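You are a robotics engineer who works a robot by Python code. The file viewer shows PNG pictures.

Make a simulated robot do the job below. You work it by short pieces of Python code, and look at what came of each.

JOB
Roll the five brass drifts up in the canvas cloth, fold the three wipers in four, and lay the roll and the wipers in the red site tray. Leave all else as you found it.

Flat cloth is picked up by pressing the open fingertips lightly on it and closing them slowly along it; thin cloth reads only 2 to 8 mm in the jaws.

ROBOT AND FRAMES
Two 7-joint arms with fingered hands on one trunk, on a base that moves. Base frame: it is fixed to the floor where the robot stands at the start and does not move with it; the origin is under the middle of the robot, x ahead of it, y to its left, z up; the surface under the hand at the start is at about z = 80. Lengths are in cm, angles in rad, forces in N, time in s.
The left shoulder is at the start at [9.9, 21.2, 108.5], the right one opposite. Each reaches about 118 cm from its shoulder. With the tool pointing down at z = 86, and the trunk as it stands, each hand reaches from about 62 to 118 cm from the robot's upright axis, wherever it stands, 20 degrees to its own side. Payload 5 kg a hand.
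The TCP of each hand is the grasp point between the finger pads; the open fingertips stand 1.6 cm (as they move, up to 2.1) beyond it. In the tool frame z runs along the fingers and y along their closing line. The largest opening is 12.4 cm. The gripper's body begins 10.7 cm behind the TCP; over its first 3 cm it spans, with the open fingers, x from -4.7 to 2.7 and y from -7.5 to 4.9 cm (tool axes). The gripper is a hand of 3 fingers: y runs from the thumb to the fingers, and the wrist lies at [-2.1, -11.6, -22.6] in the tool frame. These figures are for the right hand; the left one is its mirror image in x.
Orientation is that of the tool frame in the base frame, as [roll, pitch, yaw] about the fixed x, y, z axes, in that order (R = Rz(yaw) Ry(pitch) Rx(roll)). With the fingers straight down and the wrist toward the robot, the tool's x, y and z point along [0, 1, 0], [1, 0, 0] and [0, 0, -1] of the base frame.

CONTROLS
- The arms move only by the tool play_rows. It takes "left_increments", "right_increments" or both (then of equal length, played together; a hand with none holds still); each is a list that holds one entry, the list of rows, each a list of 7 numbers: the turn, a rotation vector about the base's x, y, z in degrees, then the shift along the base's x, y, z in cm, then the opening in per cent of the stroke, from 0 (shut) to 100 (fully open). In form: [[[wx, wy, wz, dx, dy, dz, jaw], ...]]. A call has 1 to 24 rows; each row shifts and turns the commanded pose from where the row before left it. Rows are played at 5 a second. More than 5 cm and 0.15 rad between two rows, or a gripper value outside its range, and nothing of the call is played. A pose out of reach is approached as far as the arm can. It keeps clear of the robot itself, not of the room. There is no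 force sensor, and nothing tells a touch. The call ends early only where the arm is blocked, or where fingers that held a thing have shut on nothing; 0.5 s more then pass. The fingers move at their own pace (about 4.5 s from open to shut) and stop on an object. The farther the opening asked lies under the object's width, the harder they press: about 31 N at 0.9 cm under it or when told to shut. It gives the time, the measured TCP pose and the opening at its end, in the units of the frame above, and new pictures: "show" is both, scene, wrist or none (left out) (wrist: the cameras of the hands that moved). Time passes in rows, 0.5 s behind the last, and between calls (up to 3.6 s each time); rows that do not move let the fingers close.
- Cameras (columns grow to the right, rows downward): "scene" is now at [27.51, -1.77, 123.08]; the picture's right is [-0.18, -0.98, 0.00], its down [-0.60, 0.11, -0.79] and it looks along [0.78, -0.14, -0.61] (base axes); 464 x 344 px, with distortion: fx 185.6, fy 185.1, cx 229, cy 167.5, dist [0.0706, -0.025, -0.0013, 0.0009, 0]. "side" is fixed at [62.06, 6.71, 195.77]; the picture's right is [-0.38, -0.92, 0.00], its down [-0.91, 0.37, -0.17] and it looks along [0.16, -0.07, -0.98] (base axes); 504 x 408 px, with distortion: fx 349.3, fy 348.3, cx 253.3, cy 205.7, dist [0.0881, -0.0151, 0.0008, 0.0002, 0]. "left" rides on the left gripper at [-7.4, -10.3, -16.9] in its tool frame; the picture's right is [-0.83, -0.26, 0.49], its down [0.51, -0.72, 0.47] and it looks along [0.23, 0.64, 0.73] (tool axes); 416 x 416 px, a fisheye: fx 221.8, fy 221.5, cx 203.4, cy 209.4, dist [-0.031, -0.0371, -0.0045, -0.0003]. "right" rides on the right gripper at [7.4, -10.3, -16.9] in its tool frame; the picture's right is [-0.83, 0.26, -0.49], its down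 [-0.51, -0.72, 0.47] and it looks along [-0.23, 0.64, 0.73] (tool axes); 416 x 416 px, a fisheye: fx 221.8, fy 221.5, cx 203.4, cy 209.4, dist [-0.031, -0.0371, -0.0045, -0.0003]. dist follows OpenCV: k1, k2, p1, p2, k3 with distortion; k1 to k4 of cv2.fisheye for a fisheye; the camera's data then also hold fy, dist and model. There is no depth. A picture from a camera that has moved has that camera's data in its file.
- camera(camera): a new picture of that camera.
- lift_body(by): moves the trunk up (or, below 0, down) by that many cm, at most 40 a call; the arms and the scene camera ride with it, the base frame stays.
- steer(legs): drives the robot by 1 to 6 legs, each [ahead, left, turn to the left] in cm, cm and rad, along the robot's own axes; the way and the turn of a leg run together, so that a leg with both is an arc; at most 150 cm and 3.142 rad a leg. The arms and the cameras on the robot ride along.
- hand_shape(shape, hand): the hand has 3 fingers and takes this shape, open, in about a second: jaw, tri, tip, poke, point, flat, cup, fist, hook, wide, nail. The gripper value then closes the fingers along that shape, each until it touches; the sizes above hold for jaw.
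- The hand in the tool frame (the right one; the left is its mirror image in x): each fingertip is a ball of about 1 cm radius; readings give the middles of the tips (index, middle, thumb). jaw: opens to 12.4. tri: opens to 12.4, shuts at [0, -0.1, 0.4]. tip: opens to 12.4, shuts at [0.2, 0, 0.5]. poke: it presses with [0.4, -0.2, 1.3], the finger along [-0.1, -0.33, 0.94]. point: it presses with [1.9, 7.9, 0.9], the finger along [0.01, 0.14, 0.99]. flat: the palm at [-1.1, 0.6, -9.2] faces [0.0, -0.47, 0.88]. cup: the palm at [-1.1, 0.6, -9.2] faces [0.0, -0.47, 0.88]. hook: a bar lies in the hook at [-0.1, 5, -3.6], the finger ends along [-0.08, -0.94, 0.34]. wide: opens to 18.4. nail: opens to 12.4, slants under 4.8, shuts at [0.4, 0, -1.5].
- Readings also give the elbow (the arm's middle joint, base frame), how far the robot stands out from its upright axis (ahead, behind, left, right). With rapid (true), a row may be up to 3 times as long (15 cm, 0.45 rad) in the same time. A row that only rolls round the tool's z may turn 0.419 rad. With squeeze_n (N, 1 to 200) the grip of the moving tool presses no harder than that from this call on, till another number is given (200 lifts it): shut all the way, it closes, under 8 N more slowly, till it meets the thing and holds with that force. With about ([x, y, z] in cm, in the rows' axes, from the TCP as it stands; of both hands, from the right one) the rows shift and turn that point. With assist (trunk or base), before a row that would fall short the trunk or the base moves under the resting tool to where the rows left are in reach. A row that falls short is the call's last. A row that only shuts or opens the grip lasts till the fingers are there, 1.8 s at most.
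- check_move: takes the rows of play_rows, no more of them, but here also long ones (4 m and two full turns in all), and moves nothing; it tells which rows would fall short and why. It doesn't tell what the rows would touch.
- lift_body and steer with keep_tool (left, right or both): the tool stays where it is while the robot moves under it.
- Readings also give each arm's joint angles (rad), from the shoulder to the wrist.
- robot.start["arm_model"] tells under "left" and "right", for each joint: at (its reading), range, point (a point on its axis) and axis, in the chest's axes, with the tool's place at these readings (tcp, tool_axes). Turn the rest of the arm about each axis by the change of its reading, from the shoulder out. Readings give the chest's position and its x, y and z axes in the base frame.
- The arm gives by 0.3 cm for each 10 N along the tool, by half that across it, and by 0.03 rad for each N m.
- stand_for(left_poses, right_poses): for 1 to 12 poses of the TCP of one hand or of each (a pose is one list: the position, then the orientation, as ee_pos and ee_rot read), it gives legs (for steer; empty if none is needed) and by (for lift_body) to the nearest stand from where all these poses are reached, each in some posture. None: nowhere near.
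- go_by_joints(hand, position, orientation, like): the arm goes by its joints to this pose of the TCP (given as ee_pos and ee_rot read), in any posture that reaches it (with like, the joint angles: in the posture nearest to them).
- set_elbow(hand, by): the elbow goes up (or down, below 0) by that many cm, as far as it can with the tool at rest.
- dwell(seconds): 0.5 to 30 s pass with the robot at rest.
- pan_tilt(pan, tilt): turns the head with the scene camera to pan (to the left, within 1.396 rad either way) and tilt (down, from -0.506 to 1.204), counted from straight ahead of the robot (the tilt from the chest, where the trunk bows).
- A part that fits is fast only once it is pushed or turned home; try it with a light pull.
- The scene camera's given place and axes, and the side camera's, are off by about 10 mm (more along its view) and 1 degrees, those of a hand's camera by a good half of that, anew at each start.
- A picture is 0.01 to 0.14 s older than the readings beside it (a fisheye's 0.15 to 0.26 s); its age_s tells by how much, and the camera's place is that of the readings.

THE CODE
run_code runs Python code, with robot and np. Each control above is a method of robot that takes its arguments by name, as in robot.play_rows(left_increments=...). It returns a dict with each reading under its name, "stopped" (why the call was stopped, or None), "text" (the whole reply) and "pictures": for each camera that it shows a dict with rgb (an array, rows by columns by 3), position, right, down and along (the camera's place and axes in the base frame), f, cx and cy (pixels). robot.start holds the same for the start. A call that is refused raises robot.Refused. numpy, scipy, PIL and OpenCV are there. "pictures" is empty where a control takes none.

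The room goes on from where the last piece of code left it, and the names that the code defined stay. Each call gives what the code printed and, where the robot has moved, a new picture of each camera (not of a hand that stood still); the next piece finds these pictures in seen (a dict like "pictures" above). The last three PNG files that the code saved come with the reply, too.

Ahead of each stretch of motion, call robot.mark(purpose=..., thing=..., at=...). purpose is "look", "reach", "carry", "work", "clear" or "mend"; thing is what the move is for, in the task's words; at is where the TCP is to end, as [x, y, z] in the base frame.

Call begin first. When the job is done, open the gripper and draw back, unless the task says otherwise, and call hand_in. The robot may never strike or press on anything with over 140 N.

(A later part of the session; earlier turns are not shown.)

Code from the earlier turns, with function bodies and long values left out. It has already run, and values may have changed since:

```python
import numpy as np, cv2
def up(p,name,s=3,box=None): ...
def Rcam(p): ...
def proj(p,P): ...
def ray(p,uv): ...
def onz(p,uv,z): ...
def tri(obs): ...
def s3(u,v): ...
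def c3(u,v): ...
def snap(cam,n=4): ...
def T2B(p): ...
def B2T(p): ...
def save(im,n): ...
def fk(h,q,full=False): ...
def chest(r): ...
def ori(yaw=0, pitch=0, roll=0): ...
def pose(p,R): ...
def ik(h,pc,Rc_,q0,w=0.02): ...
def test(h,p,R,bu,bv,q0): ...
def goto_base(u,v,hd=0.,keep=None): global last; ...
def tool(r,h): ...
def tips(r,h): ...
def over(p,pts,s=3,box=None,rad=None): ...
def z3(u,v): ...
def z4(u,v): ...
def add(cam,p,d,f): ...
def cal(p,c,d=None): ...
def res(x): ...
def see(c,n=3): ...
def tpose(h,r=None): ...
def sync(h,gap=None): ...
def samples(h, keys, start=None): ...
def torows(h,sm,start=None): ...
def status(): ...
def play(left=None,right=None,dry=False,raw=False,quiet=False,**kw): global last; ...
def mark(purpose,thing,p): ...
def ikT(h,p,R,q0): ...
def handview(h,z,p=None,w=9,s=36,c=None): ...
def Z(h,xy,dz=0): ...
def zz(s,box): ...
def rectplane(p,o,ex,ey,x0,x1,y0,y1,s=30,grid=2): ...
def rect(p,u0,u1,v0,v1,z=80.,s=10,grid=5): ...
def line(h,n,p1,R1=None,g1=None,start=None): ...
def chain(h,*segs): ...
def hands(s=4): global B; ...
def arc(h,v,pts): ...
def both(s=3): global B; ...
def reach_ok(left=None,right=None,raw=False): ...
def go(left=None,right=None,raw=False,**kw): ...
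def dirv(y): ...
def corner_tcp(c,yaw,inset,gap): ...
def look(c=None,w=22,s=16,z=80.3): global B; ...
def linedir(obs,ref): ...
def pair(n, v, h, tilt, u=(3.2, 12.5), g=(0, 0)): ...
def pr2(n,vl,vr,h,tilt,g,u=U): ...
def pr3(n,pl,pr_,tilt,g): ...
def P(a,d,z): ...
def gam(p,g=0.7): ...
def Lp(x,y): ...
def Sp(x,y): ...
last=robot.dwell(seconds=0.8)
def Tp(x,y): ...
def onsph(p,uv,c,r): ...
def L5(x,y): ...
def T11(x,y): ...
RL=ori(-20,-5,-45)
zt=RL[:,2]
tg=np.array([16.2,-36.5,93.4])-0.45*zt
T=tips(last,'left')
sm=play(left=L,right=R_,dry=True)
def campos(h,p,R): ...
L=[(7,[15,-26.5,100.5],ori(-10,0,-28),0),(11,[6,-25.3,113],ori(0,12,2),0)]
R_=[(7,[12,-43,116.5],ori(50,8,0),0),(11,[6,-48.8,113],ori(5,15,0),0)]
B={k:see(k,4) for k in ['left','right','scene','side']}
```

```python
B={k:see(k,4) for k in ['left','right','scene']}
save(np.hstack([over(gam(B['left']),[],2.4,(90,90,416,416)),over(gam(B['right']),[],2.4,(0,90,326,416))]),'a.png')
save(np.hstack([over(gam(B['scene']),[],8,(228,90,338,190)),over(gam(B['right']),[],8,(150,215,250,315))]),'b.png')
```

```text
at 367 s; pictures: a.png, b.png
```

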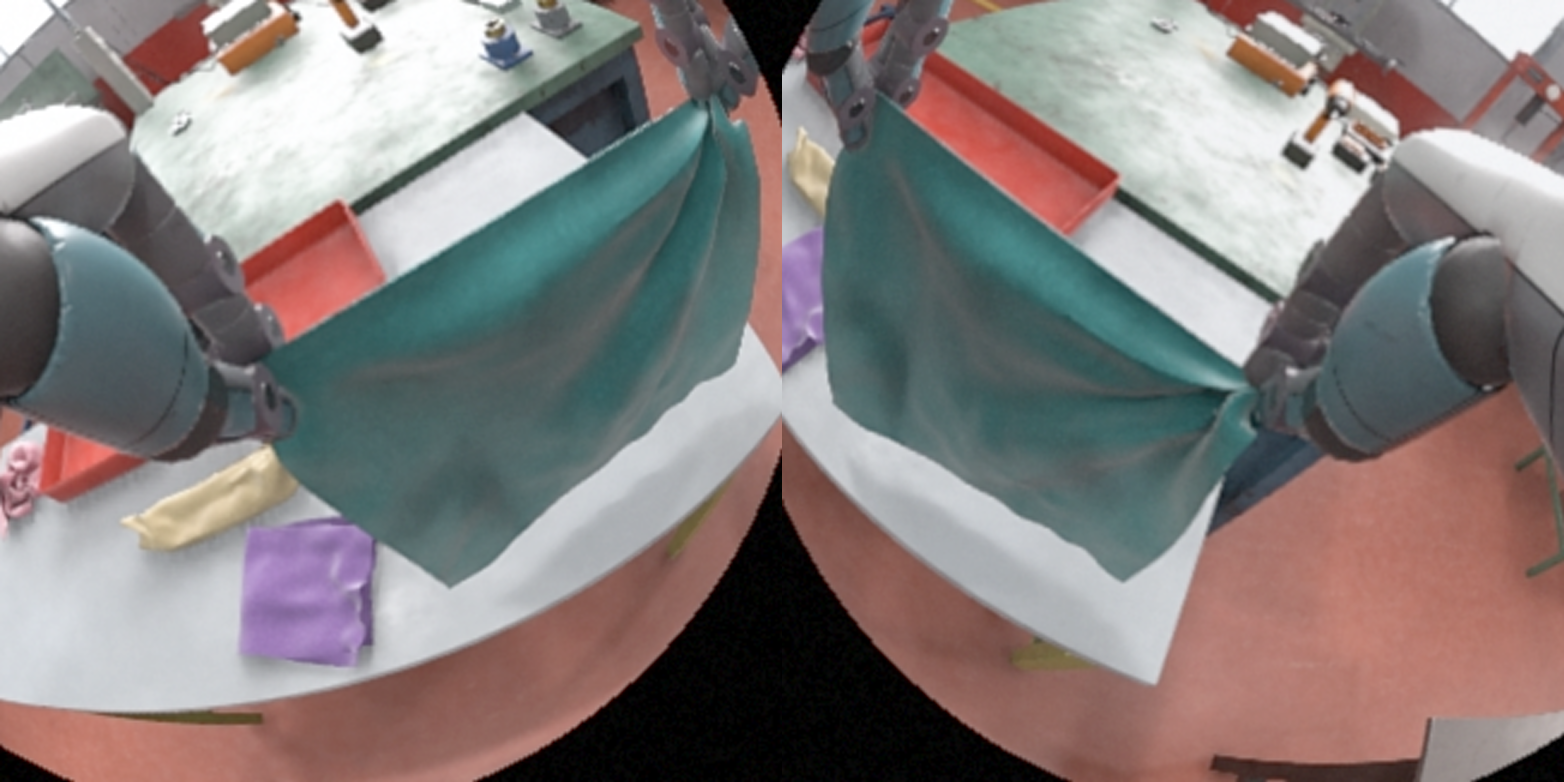

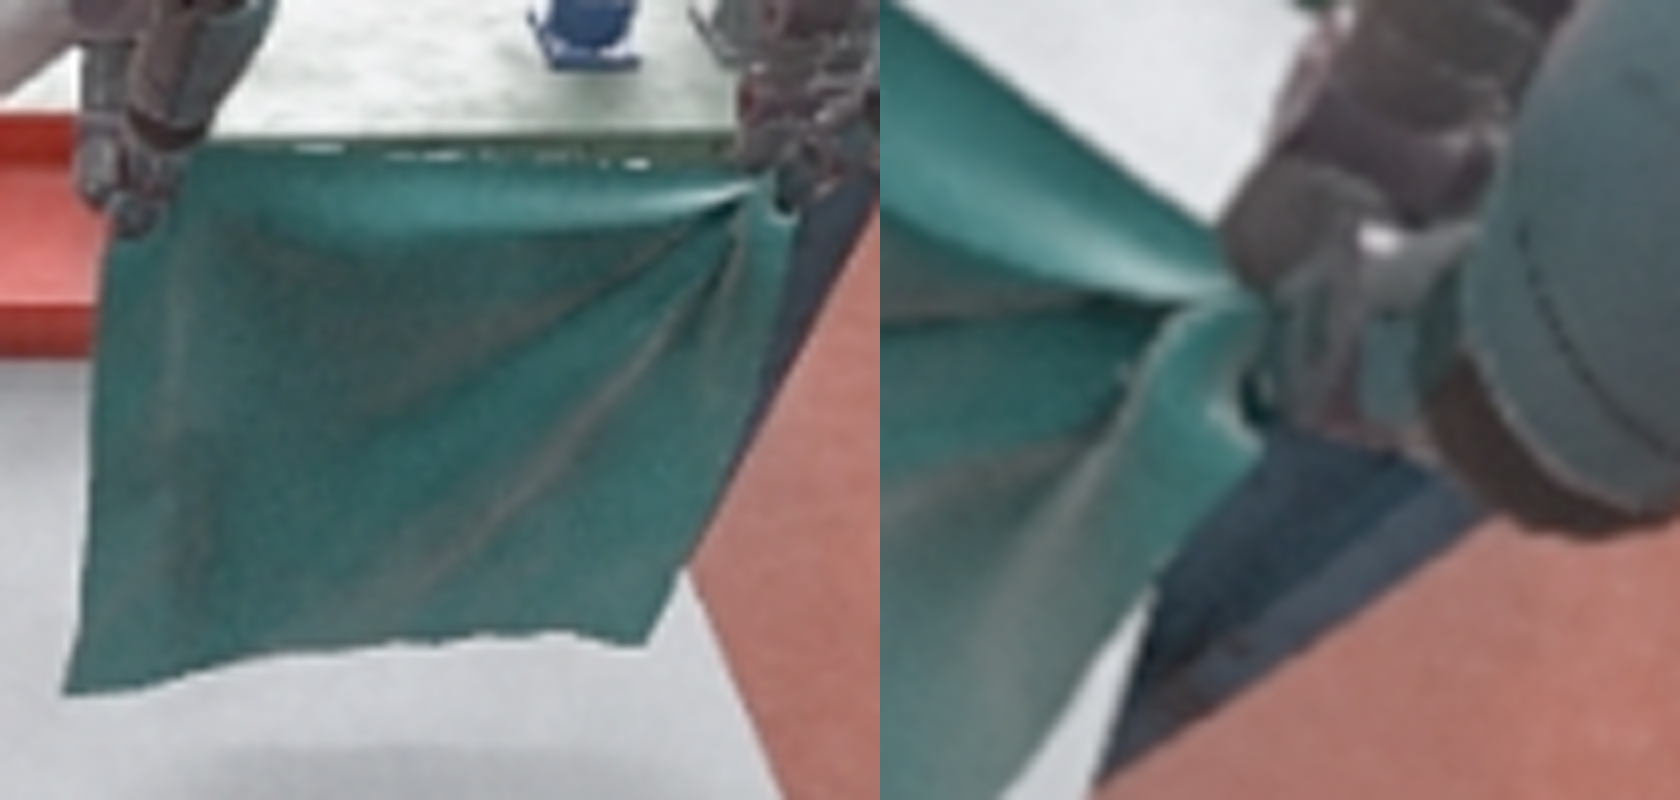

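```python
def l24(x,y): return (B['left'],(90+(x+.5)/2.4-.5,90+(y+.5)/2.4-.5))
def r24(x,y): return (B['right'],((x-782+.5)/2.4-.5,90+(y+.5)/2.4-.5))
def s8(x,y): return (B['scene'],(228+(x+.5)/8-.5,90+(y+.5)/8-.5))
for n,o in [('BL',[l24(451,587),r24(833,402),s8(62,694)]),('BR',[l24(735,364),r24(1123,581),s8(643,646)]),('TLedge',[l24(275,347),r24(880,92)]),('TRhem',[l24(745,124),r24(1258,434),s8(794,215)])]:
    X,r=tri(o);print(n,B2T(X).round(1),r)
print(B2T(tips(last,'left')).round(1),B2T(tips(last,'right')).round(1))
```

```text
BL [  3.5 -23.6  85.4] [0.25 0.22 0.07]
BR [  5.4 -51.9  86.8] [0.38 0.31 0.18]
TLedge [  4.6 -28.1 115.2] [0.32 0.32]
TRhem [  4.6 -49.  111.5] [0.18 0.17 0.07]
[[  6.9 -26.5 112.4]
 [  6.4 -24.4 112.5]
 [  5.3 -25.7 112.2]] [[  6.7 -48.  112.6]
 [  7.  -50.2 112.5]
 [  5.6 -49.  112.6]]
at 367 s; pictures: none, as the robot has not moved
```

```python
L=[(5,[9,-25.4,107],ori(0,10,2),0),(11,[28.5,-25.4,90.5],ori(0,5,2),0)]
R_=[(5,[9,-48.8,105.8],ori(5,12,0),0),(11,[28.5,-48.8,89.4],ori(5,5,0),0)]
mark('work','teal wiper',[28.5,-48.8,89.4])
go(left=L,right=R_)
B={k:see(k,4) for k in ['left','right','scene','side']}
save(np.hstack([over(gam(B['left']),[],2.4,(90,90,416,416)),over(gam(B['right']),[],2.4,(0,90,326,416))]),'a.png')
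save(np.hstack([rect(gam(B[k]),0,34,-58,-16,z=80.0,s=13,grid=2) for k in ['left','right','scene']]),'b.png')
```

```text
left at [ 28.53 -25.5   90.48] err [ 0.03 -0.1  -0.02] rot [ 0.29 -0.53  0.01] gap 0.0 tips [-1.03  0.87  0.62  1.06  0.35  0.52 -0.24 -0.75  0.55] q [ 1.42  0.22 -1.04  1.32  0.35 -1.32  0.89] elb [-15.04   7.75 105.3 ]
right at [ 28.4  -48.79  89.33] err [-0.1   0.01 -0.07] rot [-0.01  0.1   0.02] gap 0.0 tips [ 1.06  0.65  0.57 -1.45  0.71  0.51 -0.09 -0.39  0.24] q [ 2.07  0.75 -2.12  1.44  1.02 -0.56  1.05] elb [-18.87 -72.65 130.2 ]
at 371 s; pictures: scene, right, left, side, a.png, b.png
```

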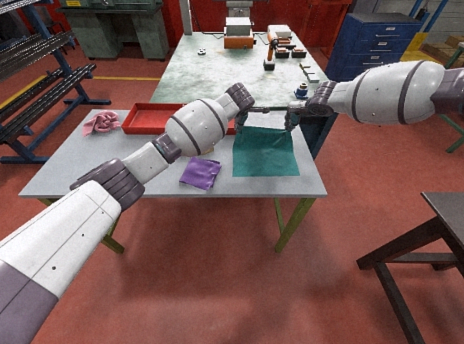

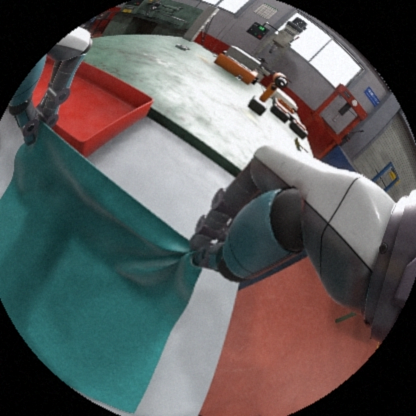

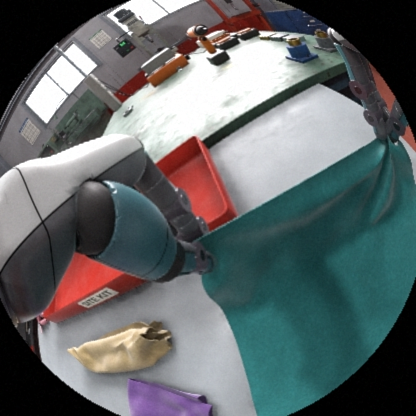

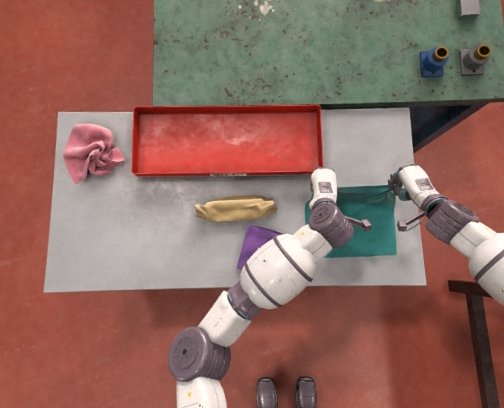

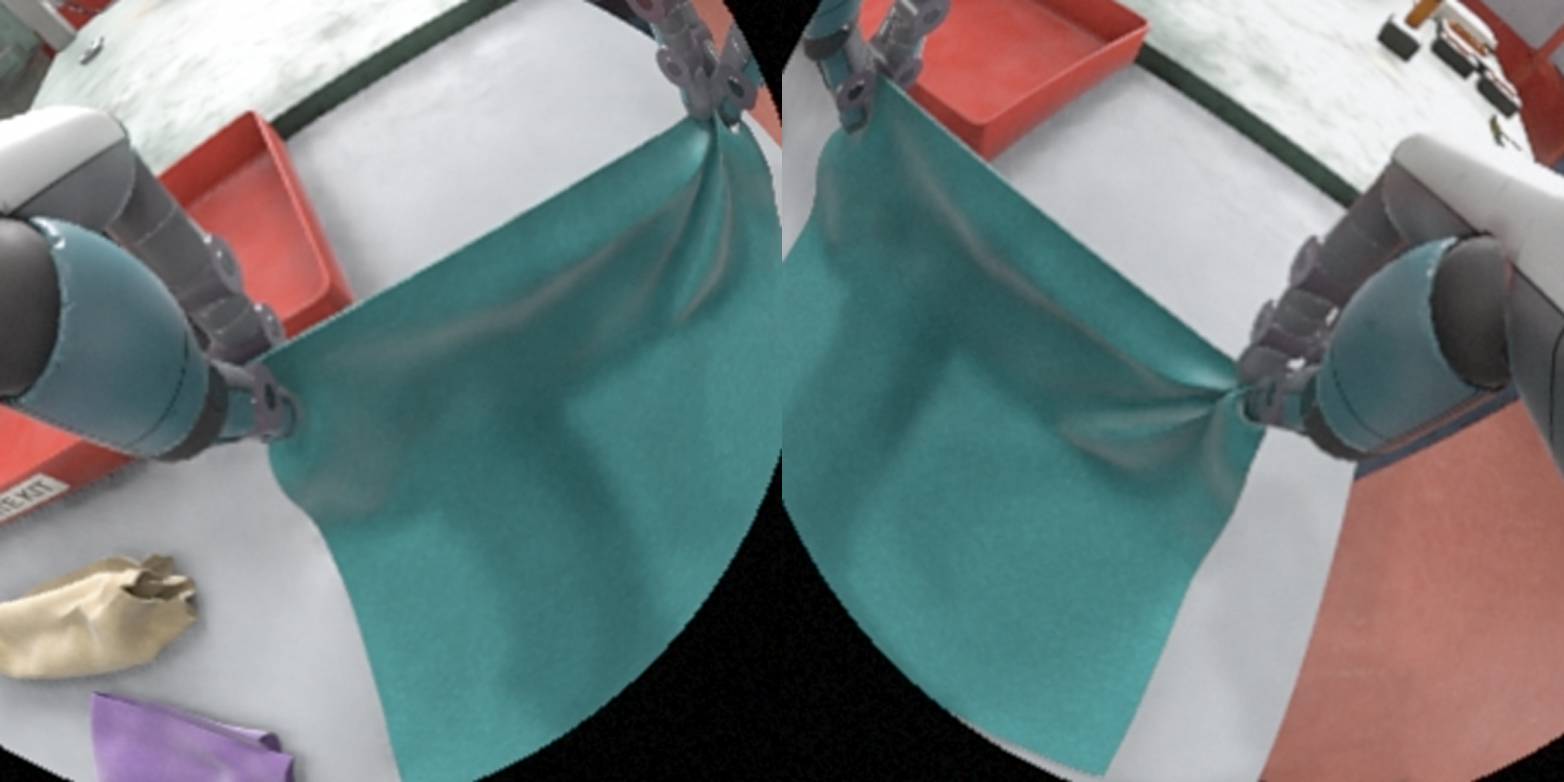

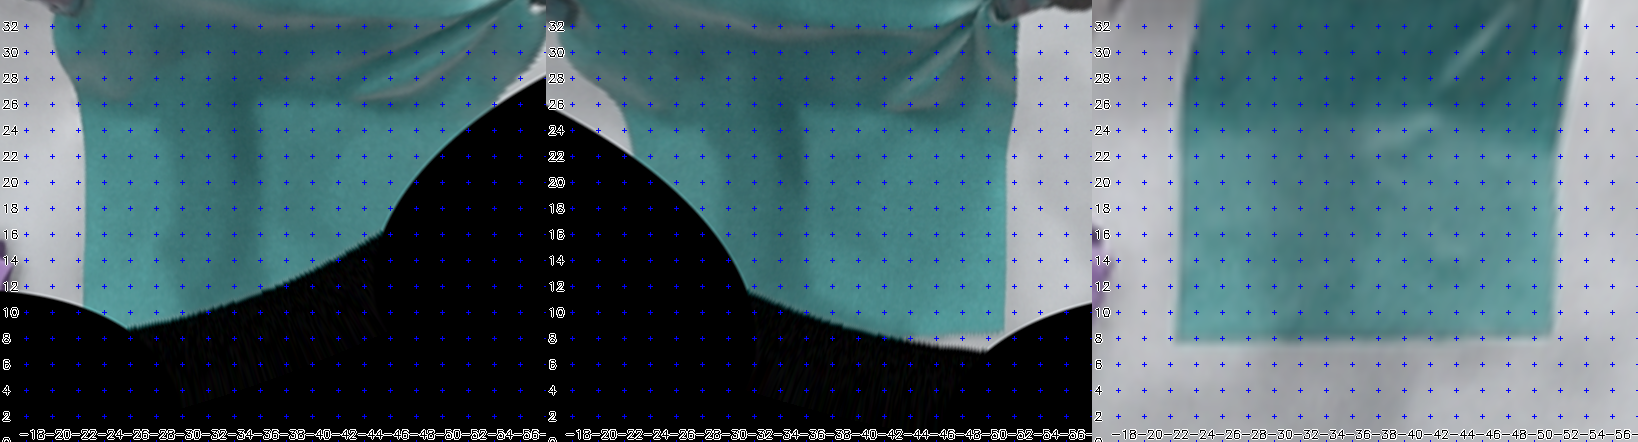

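```python
L=[(4,[22.2,-25.1,93.0],ori(0,8,2),0),(4,[14.8,-24.7,88.2],ori(0,22,2),0),(4,[10.4,-24.5,83.6],ori(0,33,2),0)]
R_=[(4,[22.9,-48.5,91.8],ori(5,5,0),0),(4,[16.1,-48.1,87.3],ori(5,8,0),0),(4,[11.9,-47.9,83.0],ori(5,10,0),0)]
sm={h:samples(h,k) for h,k in [('left',L),('right',R_)]}
print([round(float(np.linalg.norm(campos('left',a[0],a[1])-campos('right',b[0],b[1]))),1) for a,b in zip(sm['left'],sm['right'])])
mark('work','teal wiper',[11.9,-47.9,83.0])
go(left=L,right=R_)
B={k:see(k,4) for k in ['left','right','scene','side']}
save(np.hstack([over(gam(B['left']),[],2.4,(90,90,416,416)),over(gam(B['right']),[],2.4,(0,90,326,416))]),'a.png')
save(np.vstack([rect(gam(B[k]),2,28,-58,-16,z=80.3,s=20,grid=2) for k in ['side','scene']]),'b.png')
```

```text
[9.1, 9.1, 9.1, 9.2, 9.3, 9.6, 10.1, 10.5, 11.0, 11.5, 12.0, 12.5]
left at [ 10.43 -24.76  83.56] err [ 0.03 -0.26 -0.04] rot [ 0.35 -0.32  0.19] gap 0.0 tips [-1.03  0.87  0.62  1.06  0.35  0.52 -0.24 -0.75  0.55] q [ 1.06  0.45 -1.24  1.89 -0.41 -1.32  1.32] elb [-28.05  17.92  94.18]
right at [ 11.83 -47.91  83.  ] err [-0.07 -0.01  0.  ] rot [ 0.01 -0.12  0.13] gap 0.0 tips [ 1.06  0.65  0.57 -1.45  0.71  0.51 -0.12 -0.5   0.22] q [ 1.89  1.02 -2.04  1.9   0.36 -0.75  1.51] elb [-28.1  -81.16 124.59]
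at 374 s; pictures: scene, right, left, side, a.png, b.png
```

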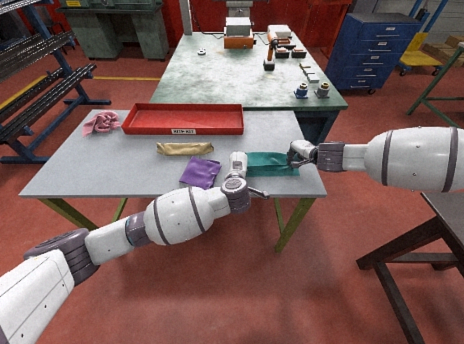

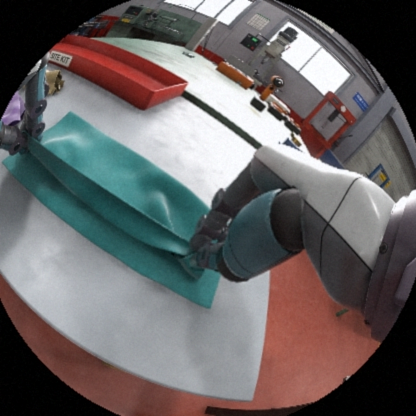

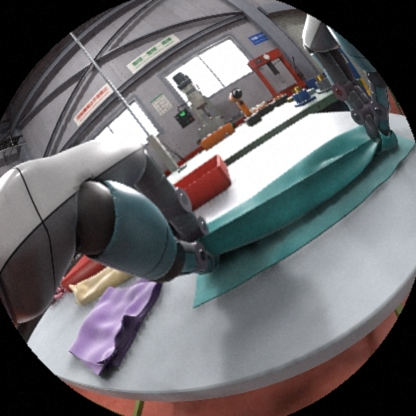

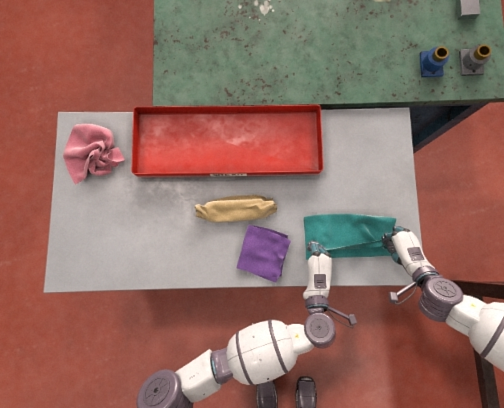

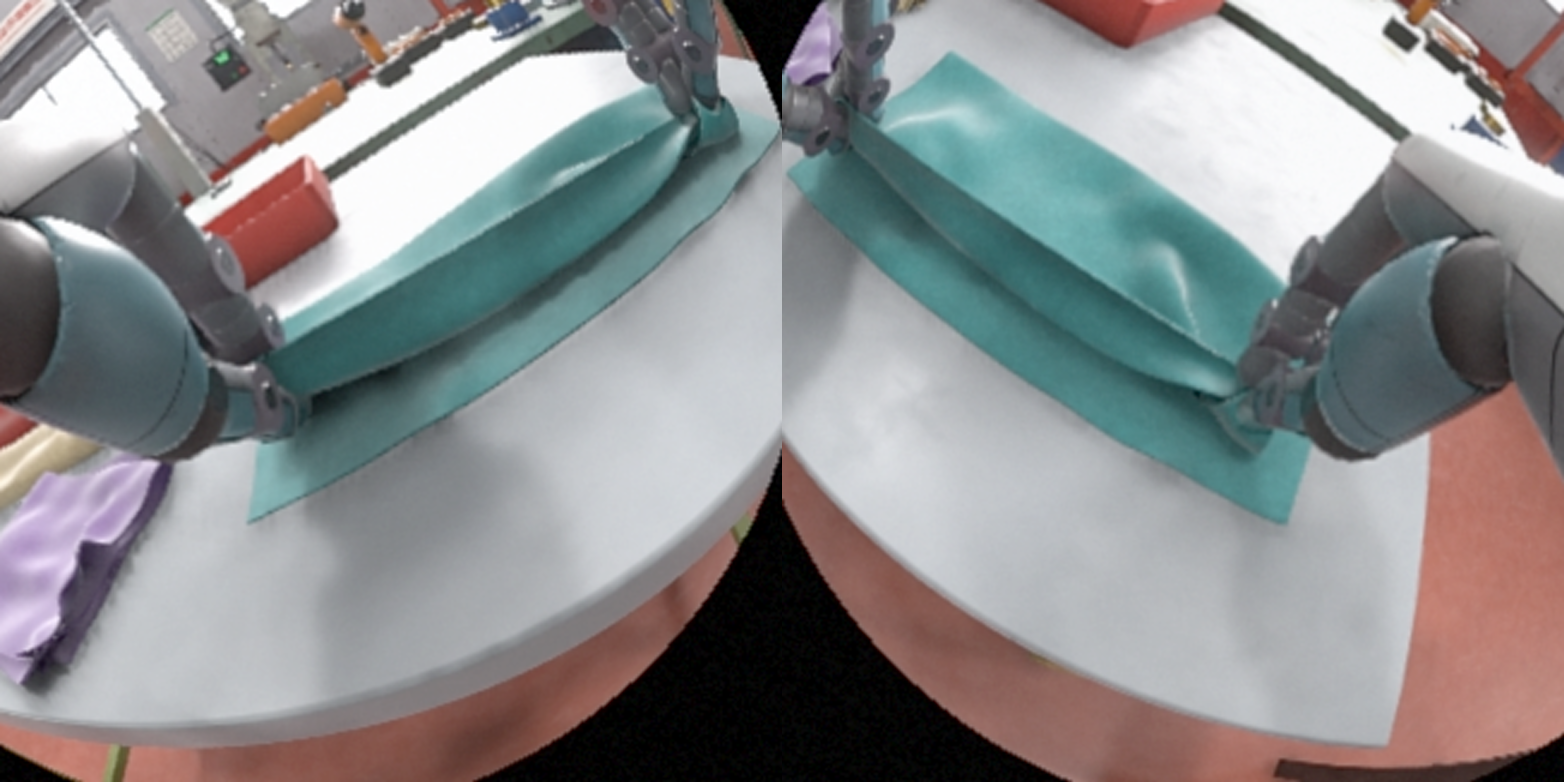

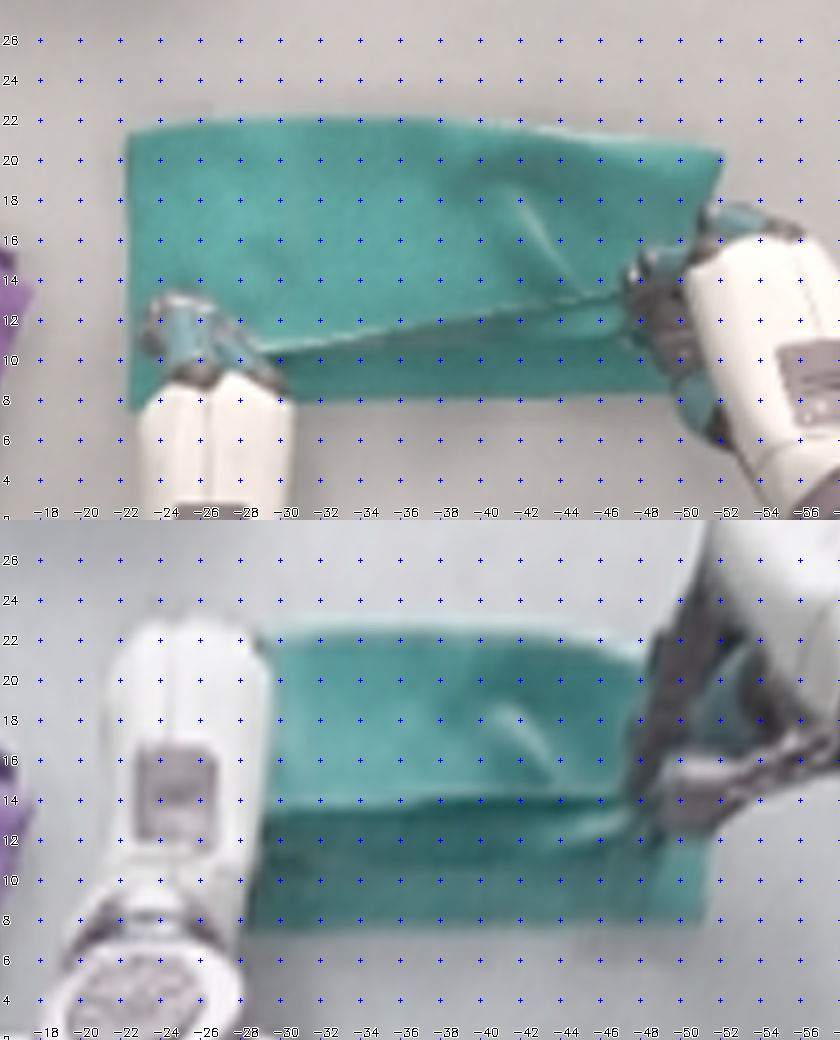

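```python
mark('clear','teal wiper',[3,-49,91])
L=[(3,[9.3,-24.5,83.3],ori(0,38,2),0),(5,[8.6,-24.5,84.1],ori(0,38,2),3.0),(4,[4.5,-24.5,85.0],ori(0,38,2),3.0),(4,[2,-24.5,92],ori(0,25,0),3.0)]
R_=[(3,[10.6,-48.3,83.1],ori(5,28,0),0),(5,[10.0,-48.5,83.9],ori(5,30,0),3.0),(4,[5.5,-49.0,84.9],ori(5,30,0),3.0),(4,[3,-49,92],ori(5,20,0),3.0)]
go(left=L,right=R_)
B={k:see(k,4) for k in ['left','right','scene','side']}
save(np.hstack([over(gam(B['left']),[],2.4,(90,90,416,416)),over(gam(B['right']),[],2.4,(0,90,326,416))]),'a.png')
save(np.vstack([rect(gam(B[k]),2,28,-58,-16,z=80.3,s=20,grid=2) for k in ['side','right']]),'b.png')
```

```text
left at [  2.02 -24.53  91.81] err [ 0.02 -0.03 -0.19] rot [-0.06 -0.47 -0.14] gap 3.04 tips [-0.79  2.43  0.55  1.62  2.55  0.53  0.05 -2.6   0.34] q [ 1.07  0.47 -1.16  2.18 -0.21 -1.58  1.2 ] elb [-27.94  19.03  94.78]
right at [  2.94 -49.01  91.78] err [-0.06 -0.01 -0.22] rot [ 0.04  0.15 -0.16] gap 2.86 tips [ 0.91  2.39  0.52 -1.54  2.5   0.57  0.07 -2.62  0.38] q [ 1.84  1.27 -1.92  2.25  0.13 -0.89  1.56] elb [-38.63 -86.91 124.91]
at 378 s; pictures: scene, right, left, side, a.png, b.png
```

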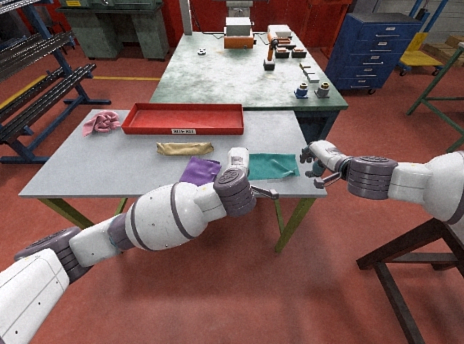

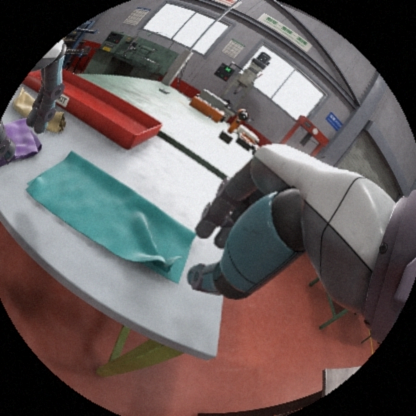

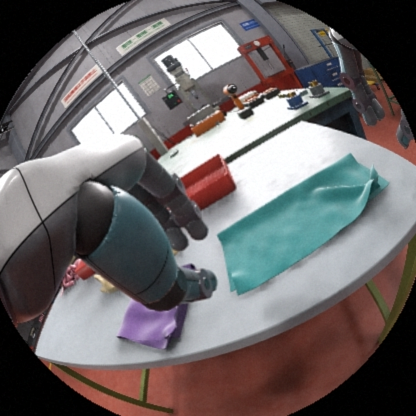

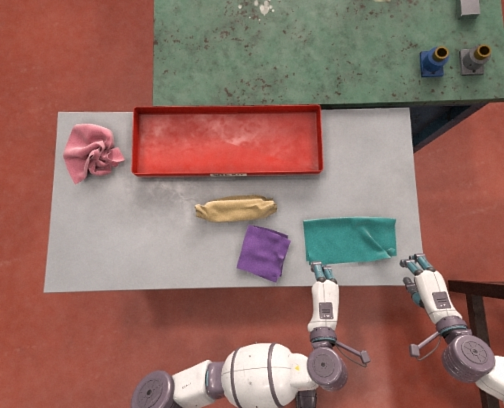

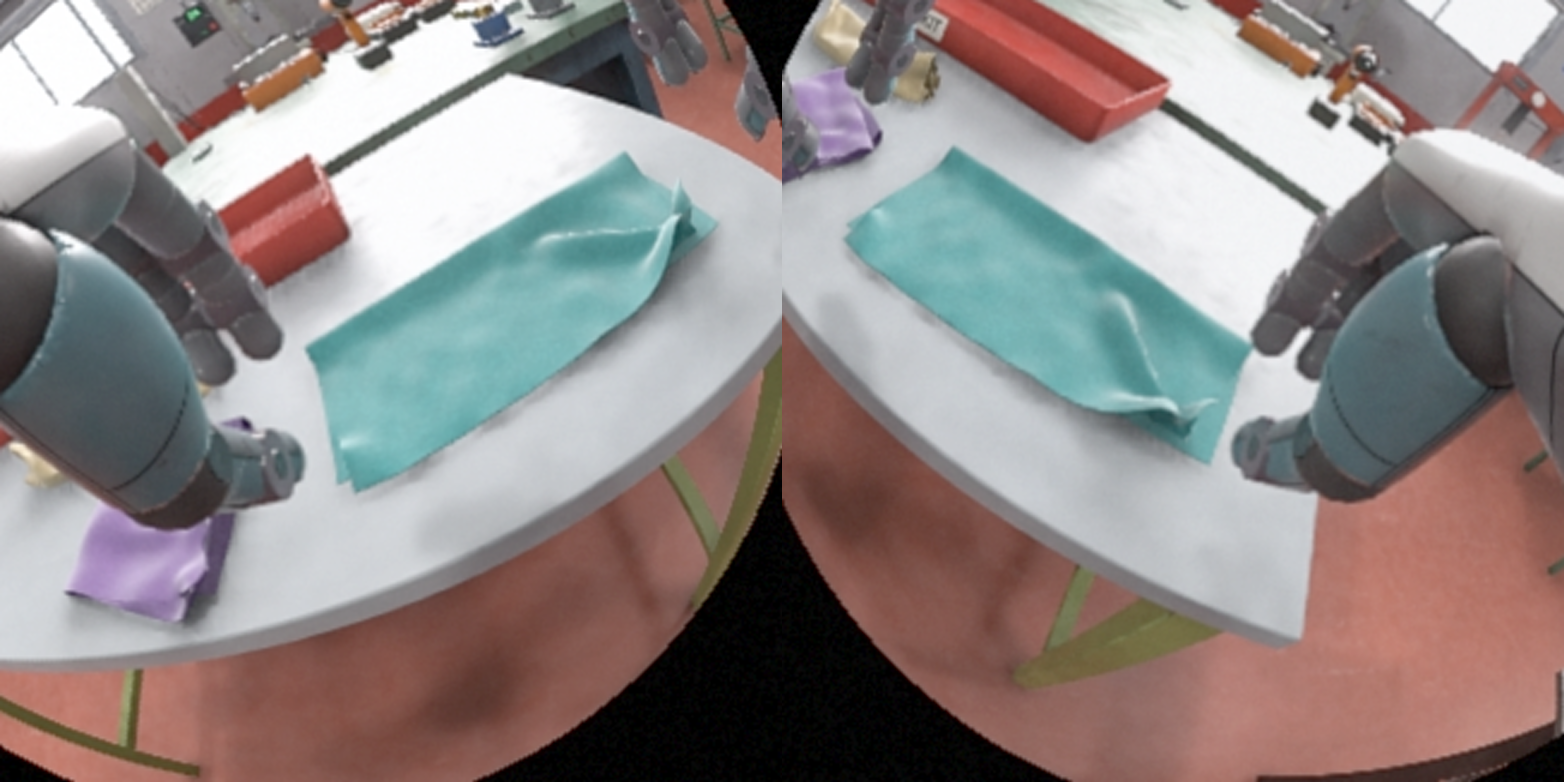

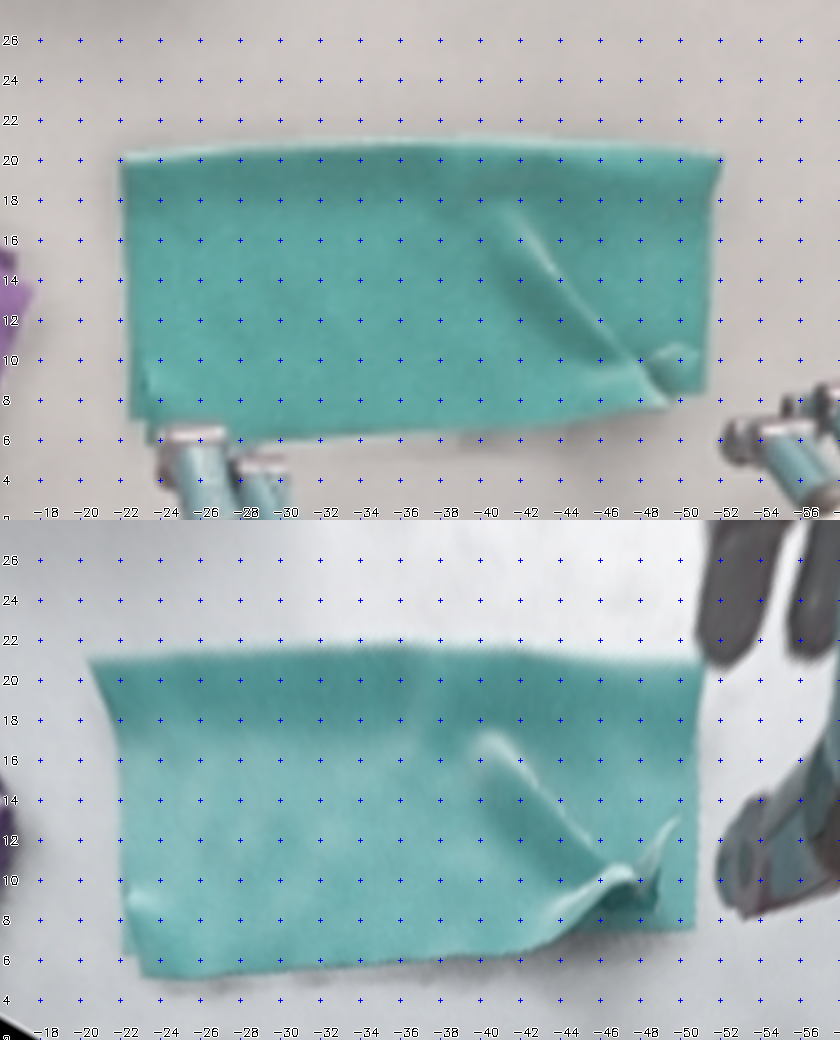

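```python
d=np.array([-0.81,-0.586]);H=np.array([15.6,-44.2])
def Q(s,z): return np.r_[H+s*d,z]
RR=ori(36,-2.2,0)
mark('work','teal wiper',Q(1.3,81.6))
go(right=[(8,Q(1.8,86.5),RR,0.6),(4,Q(1.3,81.6),RR,0.6)],left=[(12,[6,-20,92],ori(-70,4,0),4.2)])
R_=chain('right',(19,Q(6.1,81.8),RR,10.2),(2,Q(7.0,81.9),RR,10.2),(4,Q(6.5,88),RR,9))
go(right=R_,raw=True)
B={k:see(k,4) for k in ['left','right','scene','side']}
save(np.hstack([over(gam(B['left']),[],2.4,(90,90,416,416)),over(gam(B['right']),[],2.4,(0,90,326,416))]),'a.png')
save(np.vstack([rect(gam(B[k]),2,26,-58,-16,z=80.3,s=20,grid=2) for k in ['left','right']]),'b.png')
```

```text
left at [  6.02 -20.04  91.89] err [ 0.02 -0.04 -0.11] rot [-0.56 -0.45 -0.04] gap 4.05 tips [-0.85  3.09  0.5   1.6   2.98  0.56  0.01 -3.18  0.29] q [ 1.52  0.73 -1.31  1.83  1.4  -0.89 -0.24] elb [-21.96  29.54 113.  ]
right at [ 14.52 -45.    81.49] err [-0.03 -0.04 -0.11] rot [ 0.07  0.2  -0.04] gap 0.46 tips [ 0.92  1.16  0.48 -1.49  1.21  0.35 -0.01 -1.34  0.4 ] q [ 2.    0.87 -2.14  1.63  1.37 -0.43  0.28] elb [-22.48 -76.62 127.51]
left at [  6.05 -20.03  91.9 ] err [ 0.05 -0.03 -0.1 ] rot [-0.63 -0.41  0.07] gap 4.05 tips [-0.85  3.09  0.5   1.6   2.98  0.56  0.01 -3.18  0.29] q [ 1.52  0.73 -1.31  1.83  1.4  -0.89 -0.23] elb [-21.87  29.58 112.9 ]
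right at [ 10.32 -48.    87.9 ] err [-0.02  0.01 -0.1 ] rot [ 0.02  0.17 -0.04] gap 8.95 tips [ 0.78  5.28  0.65 -1.6   5.44  0.46  0.   -5.21  0.45] q [ 2.11  1.01 -2.14  1.8   1.38 -0.52  0.27] elb [-27.85 -81.2  130.41]
at 387 s; pictures: scene, right, left, side, a.png, b.png
```

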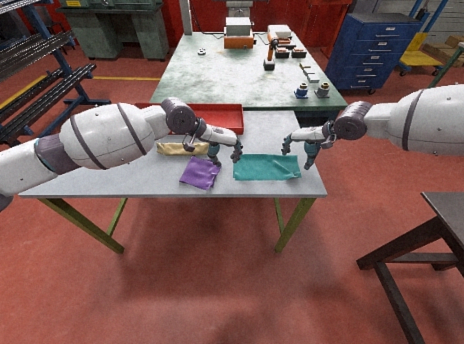

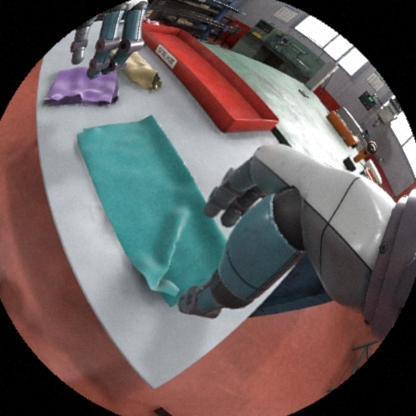

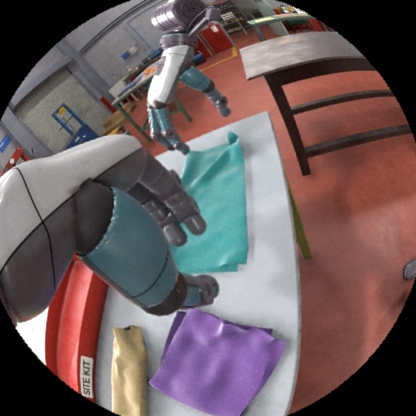

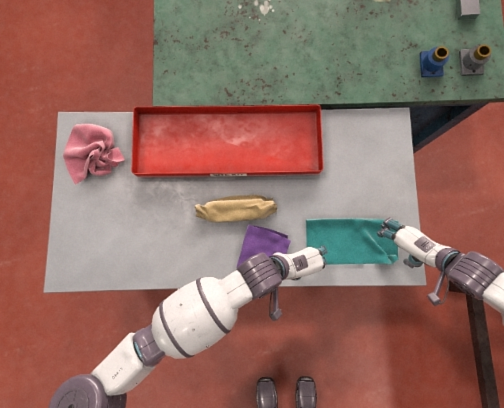

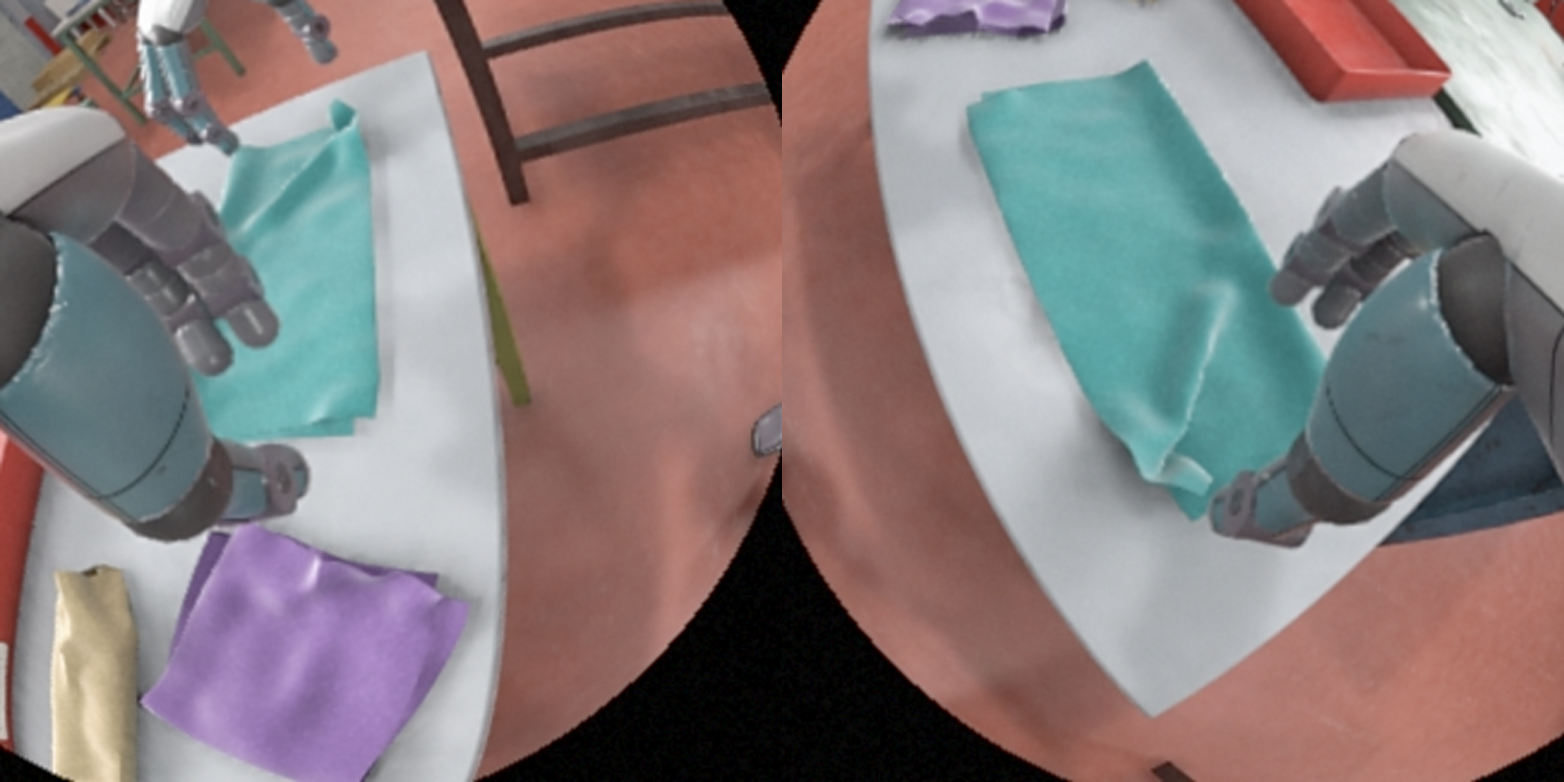

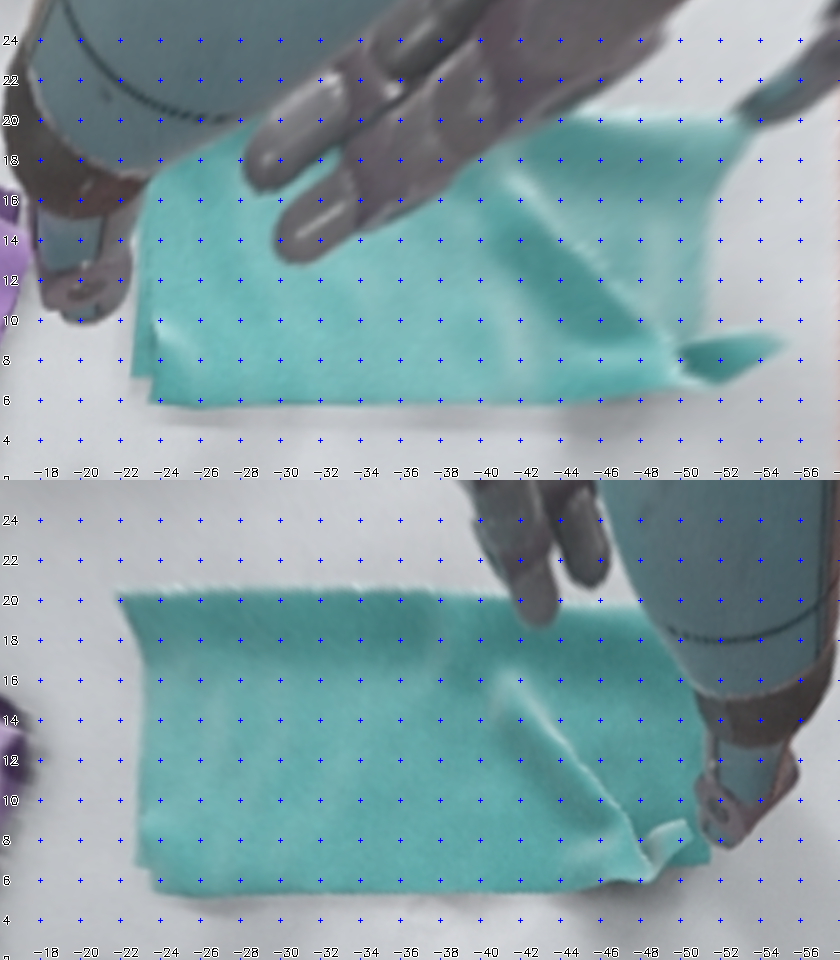

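```python
RL=ori(-90,2.5,0); RR=ori(90,0,0)
L=[(9,[8.6,-24.5,88.0],RL,4.0),(4,[8.6,-26.0,83.6],RL,4.0),(3,[8.6,-26.0,81.6],RL,4.0)]
R_=[(9,[17.9,-28.5,88.0],RR,4.0),(4,[17.9,-25.7,83.2],RR,4.0),(3,[17.9,-25.7,81.05],RR,4.0)]
mark('reach','teal wiper',[17.9,-25.7,81.05])
go(left=L,right=R_)
hands()
```

```text
left at [  8.62 -26.08  81.96] err [ 0.02 -0.08  0.36] rot [-0.11 -0.17  0.08] gap 4.05 tips [-0.71  3.03  0.49  1.6   2.98  0.56 -0.05 -2.97  0.27] q [ 1.46  0.5  -1.34  1.48  1.61 -0.97 -0.79] elb [-17.89  19.96 108.19]
right at [ 17.83 -25.63  81.33] err [-0.07  0.07  0.28] rot [-0.21  0.   -0.19] gap 3.96 tips [ 0.8   2.93  0.44 -1.62  2.89  0.59 -0.02 -3.16  0.31] q [ 1.76  0.5  -1.77  1.19  2.14 -0.87 -1.17] elb [-13.4  -61.92 119.02]
at 390 s; pictures: scene, right, left, side, a.png
```

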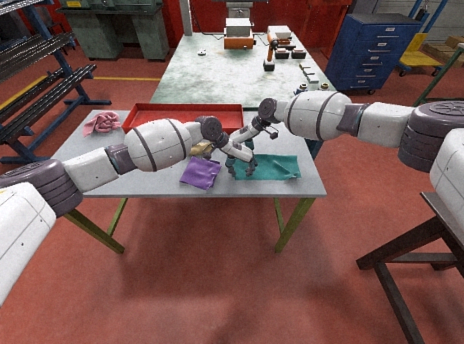

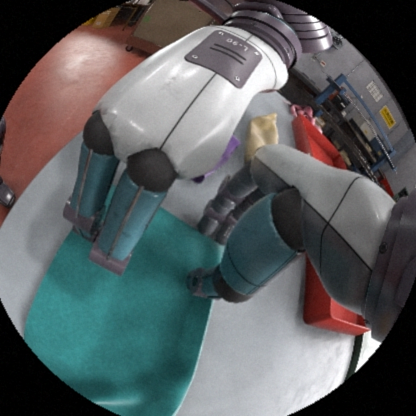

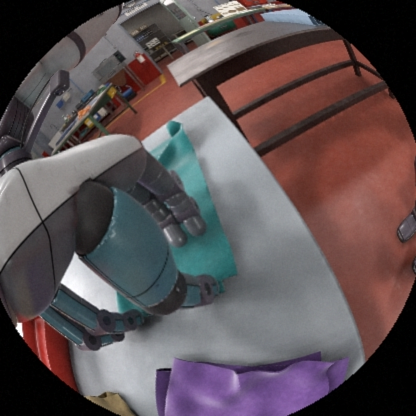

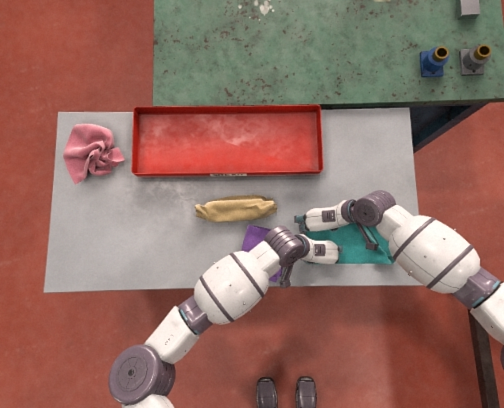

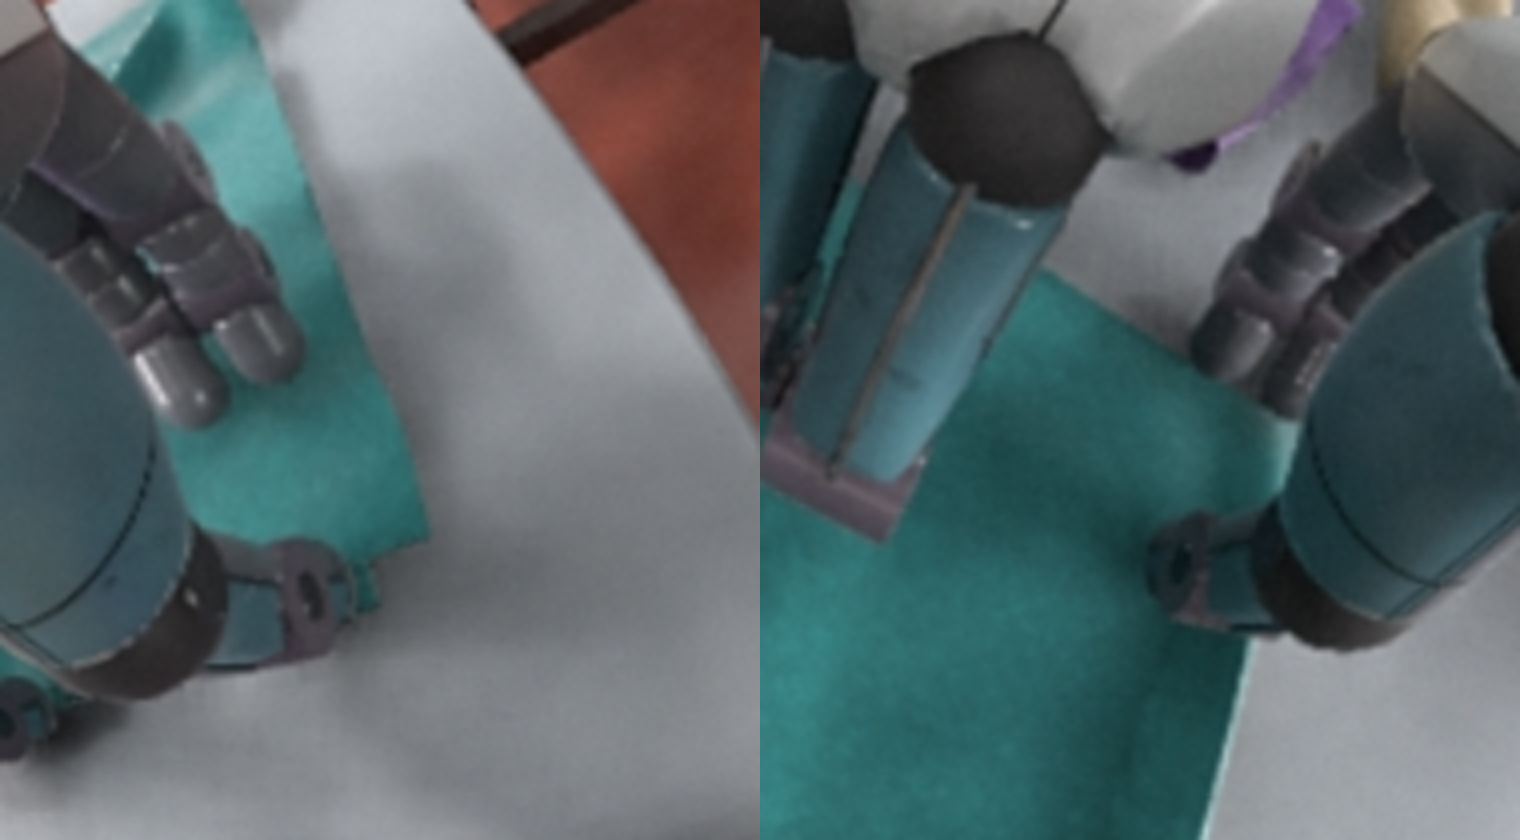

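```python
L=chain('left',(8,[8.6,-26.0,81.5],RL,0.0),(3,None,None,0))
R_=chain('right',(8,[17.9,-25.7,80.88],RR,0.0),(3,None,None,0))
go(left=L,right=R_,raw=True,squeeze_n=200)
mark('work','teal wiper',[17.9,-33.5,89.8])
go(left=[(4,[8.6,-26.8,83.9],RL,0),(3,[8.6,-29.2,87.3],RL,0),(3,[8.6,-33.8,90.3],RL,0)],right=[(4,[17.9,-26.5,83.3],RR,0),(3,[17.9,-28.9,86.7],RR,0),(3,[17.9,-33.5,89.7],RR,0)])
look(c=[13,-37,80],w=18,s=21)
save(np.hstack([rect(gam(B[k]),2,26,-56,-24,z=80.3,s=22,grid=2) for k in ['scene','right']]),'c.png')
```

```text
left at [  8.72 -26.16  81.75] err [ 0.12 -0.16  0.25] rot [-0.69 -0.17  0.13] gap 0.66 tips [-0.77  1.28  0.44  1.45  1.    0.31  0.05 -0.28 -0.03] q [ 1.46  0.5  -1.33  1.48  1.61 -0.97 -0.81] elb [-18.01  20.02 107.9 ]
right at [ 17.91 -25.58  81.24] err [0.01 0.12 0.36] rot [ 0.26  0.11 -0.19] gap 0.57 tips [ 0.98  1.18  0.48 -1.5   0.86  0.31  0.17 -0.47  0.03] q [ 1.76  0.5  -1.77  1.19  2.14 -0.87 -1.18] elb [-13.36 -62.   118.79]
left at [  8.66 -33.94  90.24] err [ 0.06 -0.14 -0.06] rot [-0.28 -0.    0.13] gap 0.31 tips [-0.64  0.97  0.42  1.52  1.04  0.47  0.22 -0.24  0.02] q [ 1.58  0.39 -1.35  1.5   1.59 -1.02 -0.62] elb [-14.07  15.44 111.79]
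right at [ 17.92 -33.44  89.59] err [ 0.02  0.06 -0.11] rot [ 0.09  0.11 -0.19] gap 0.0 tips [ 1.55  0.85  0.47 -1.61  0.65  0.31  0.28 -0.37  0.1 ] q [ 1.86  0.65 -1.75  1.29  2.17 -0.98 -1.18] elb [-15.89 -68.15 123.51]
at 397 s; pictures: scene, right, left, side, a.png, b.png, c.png
```

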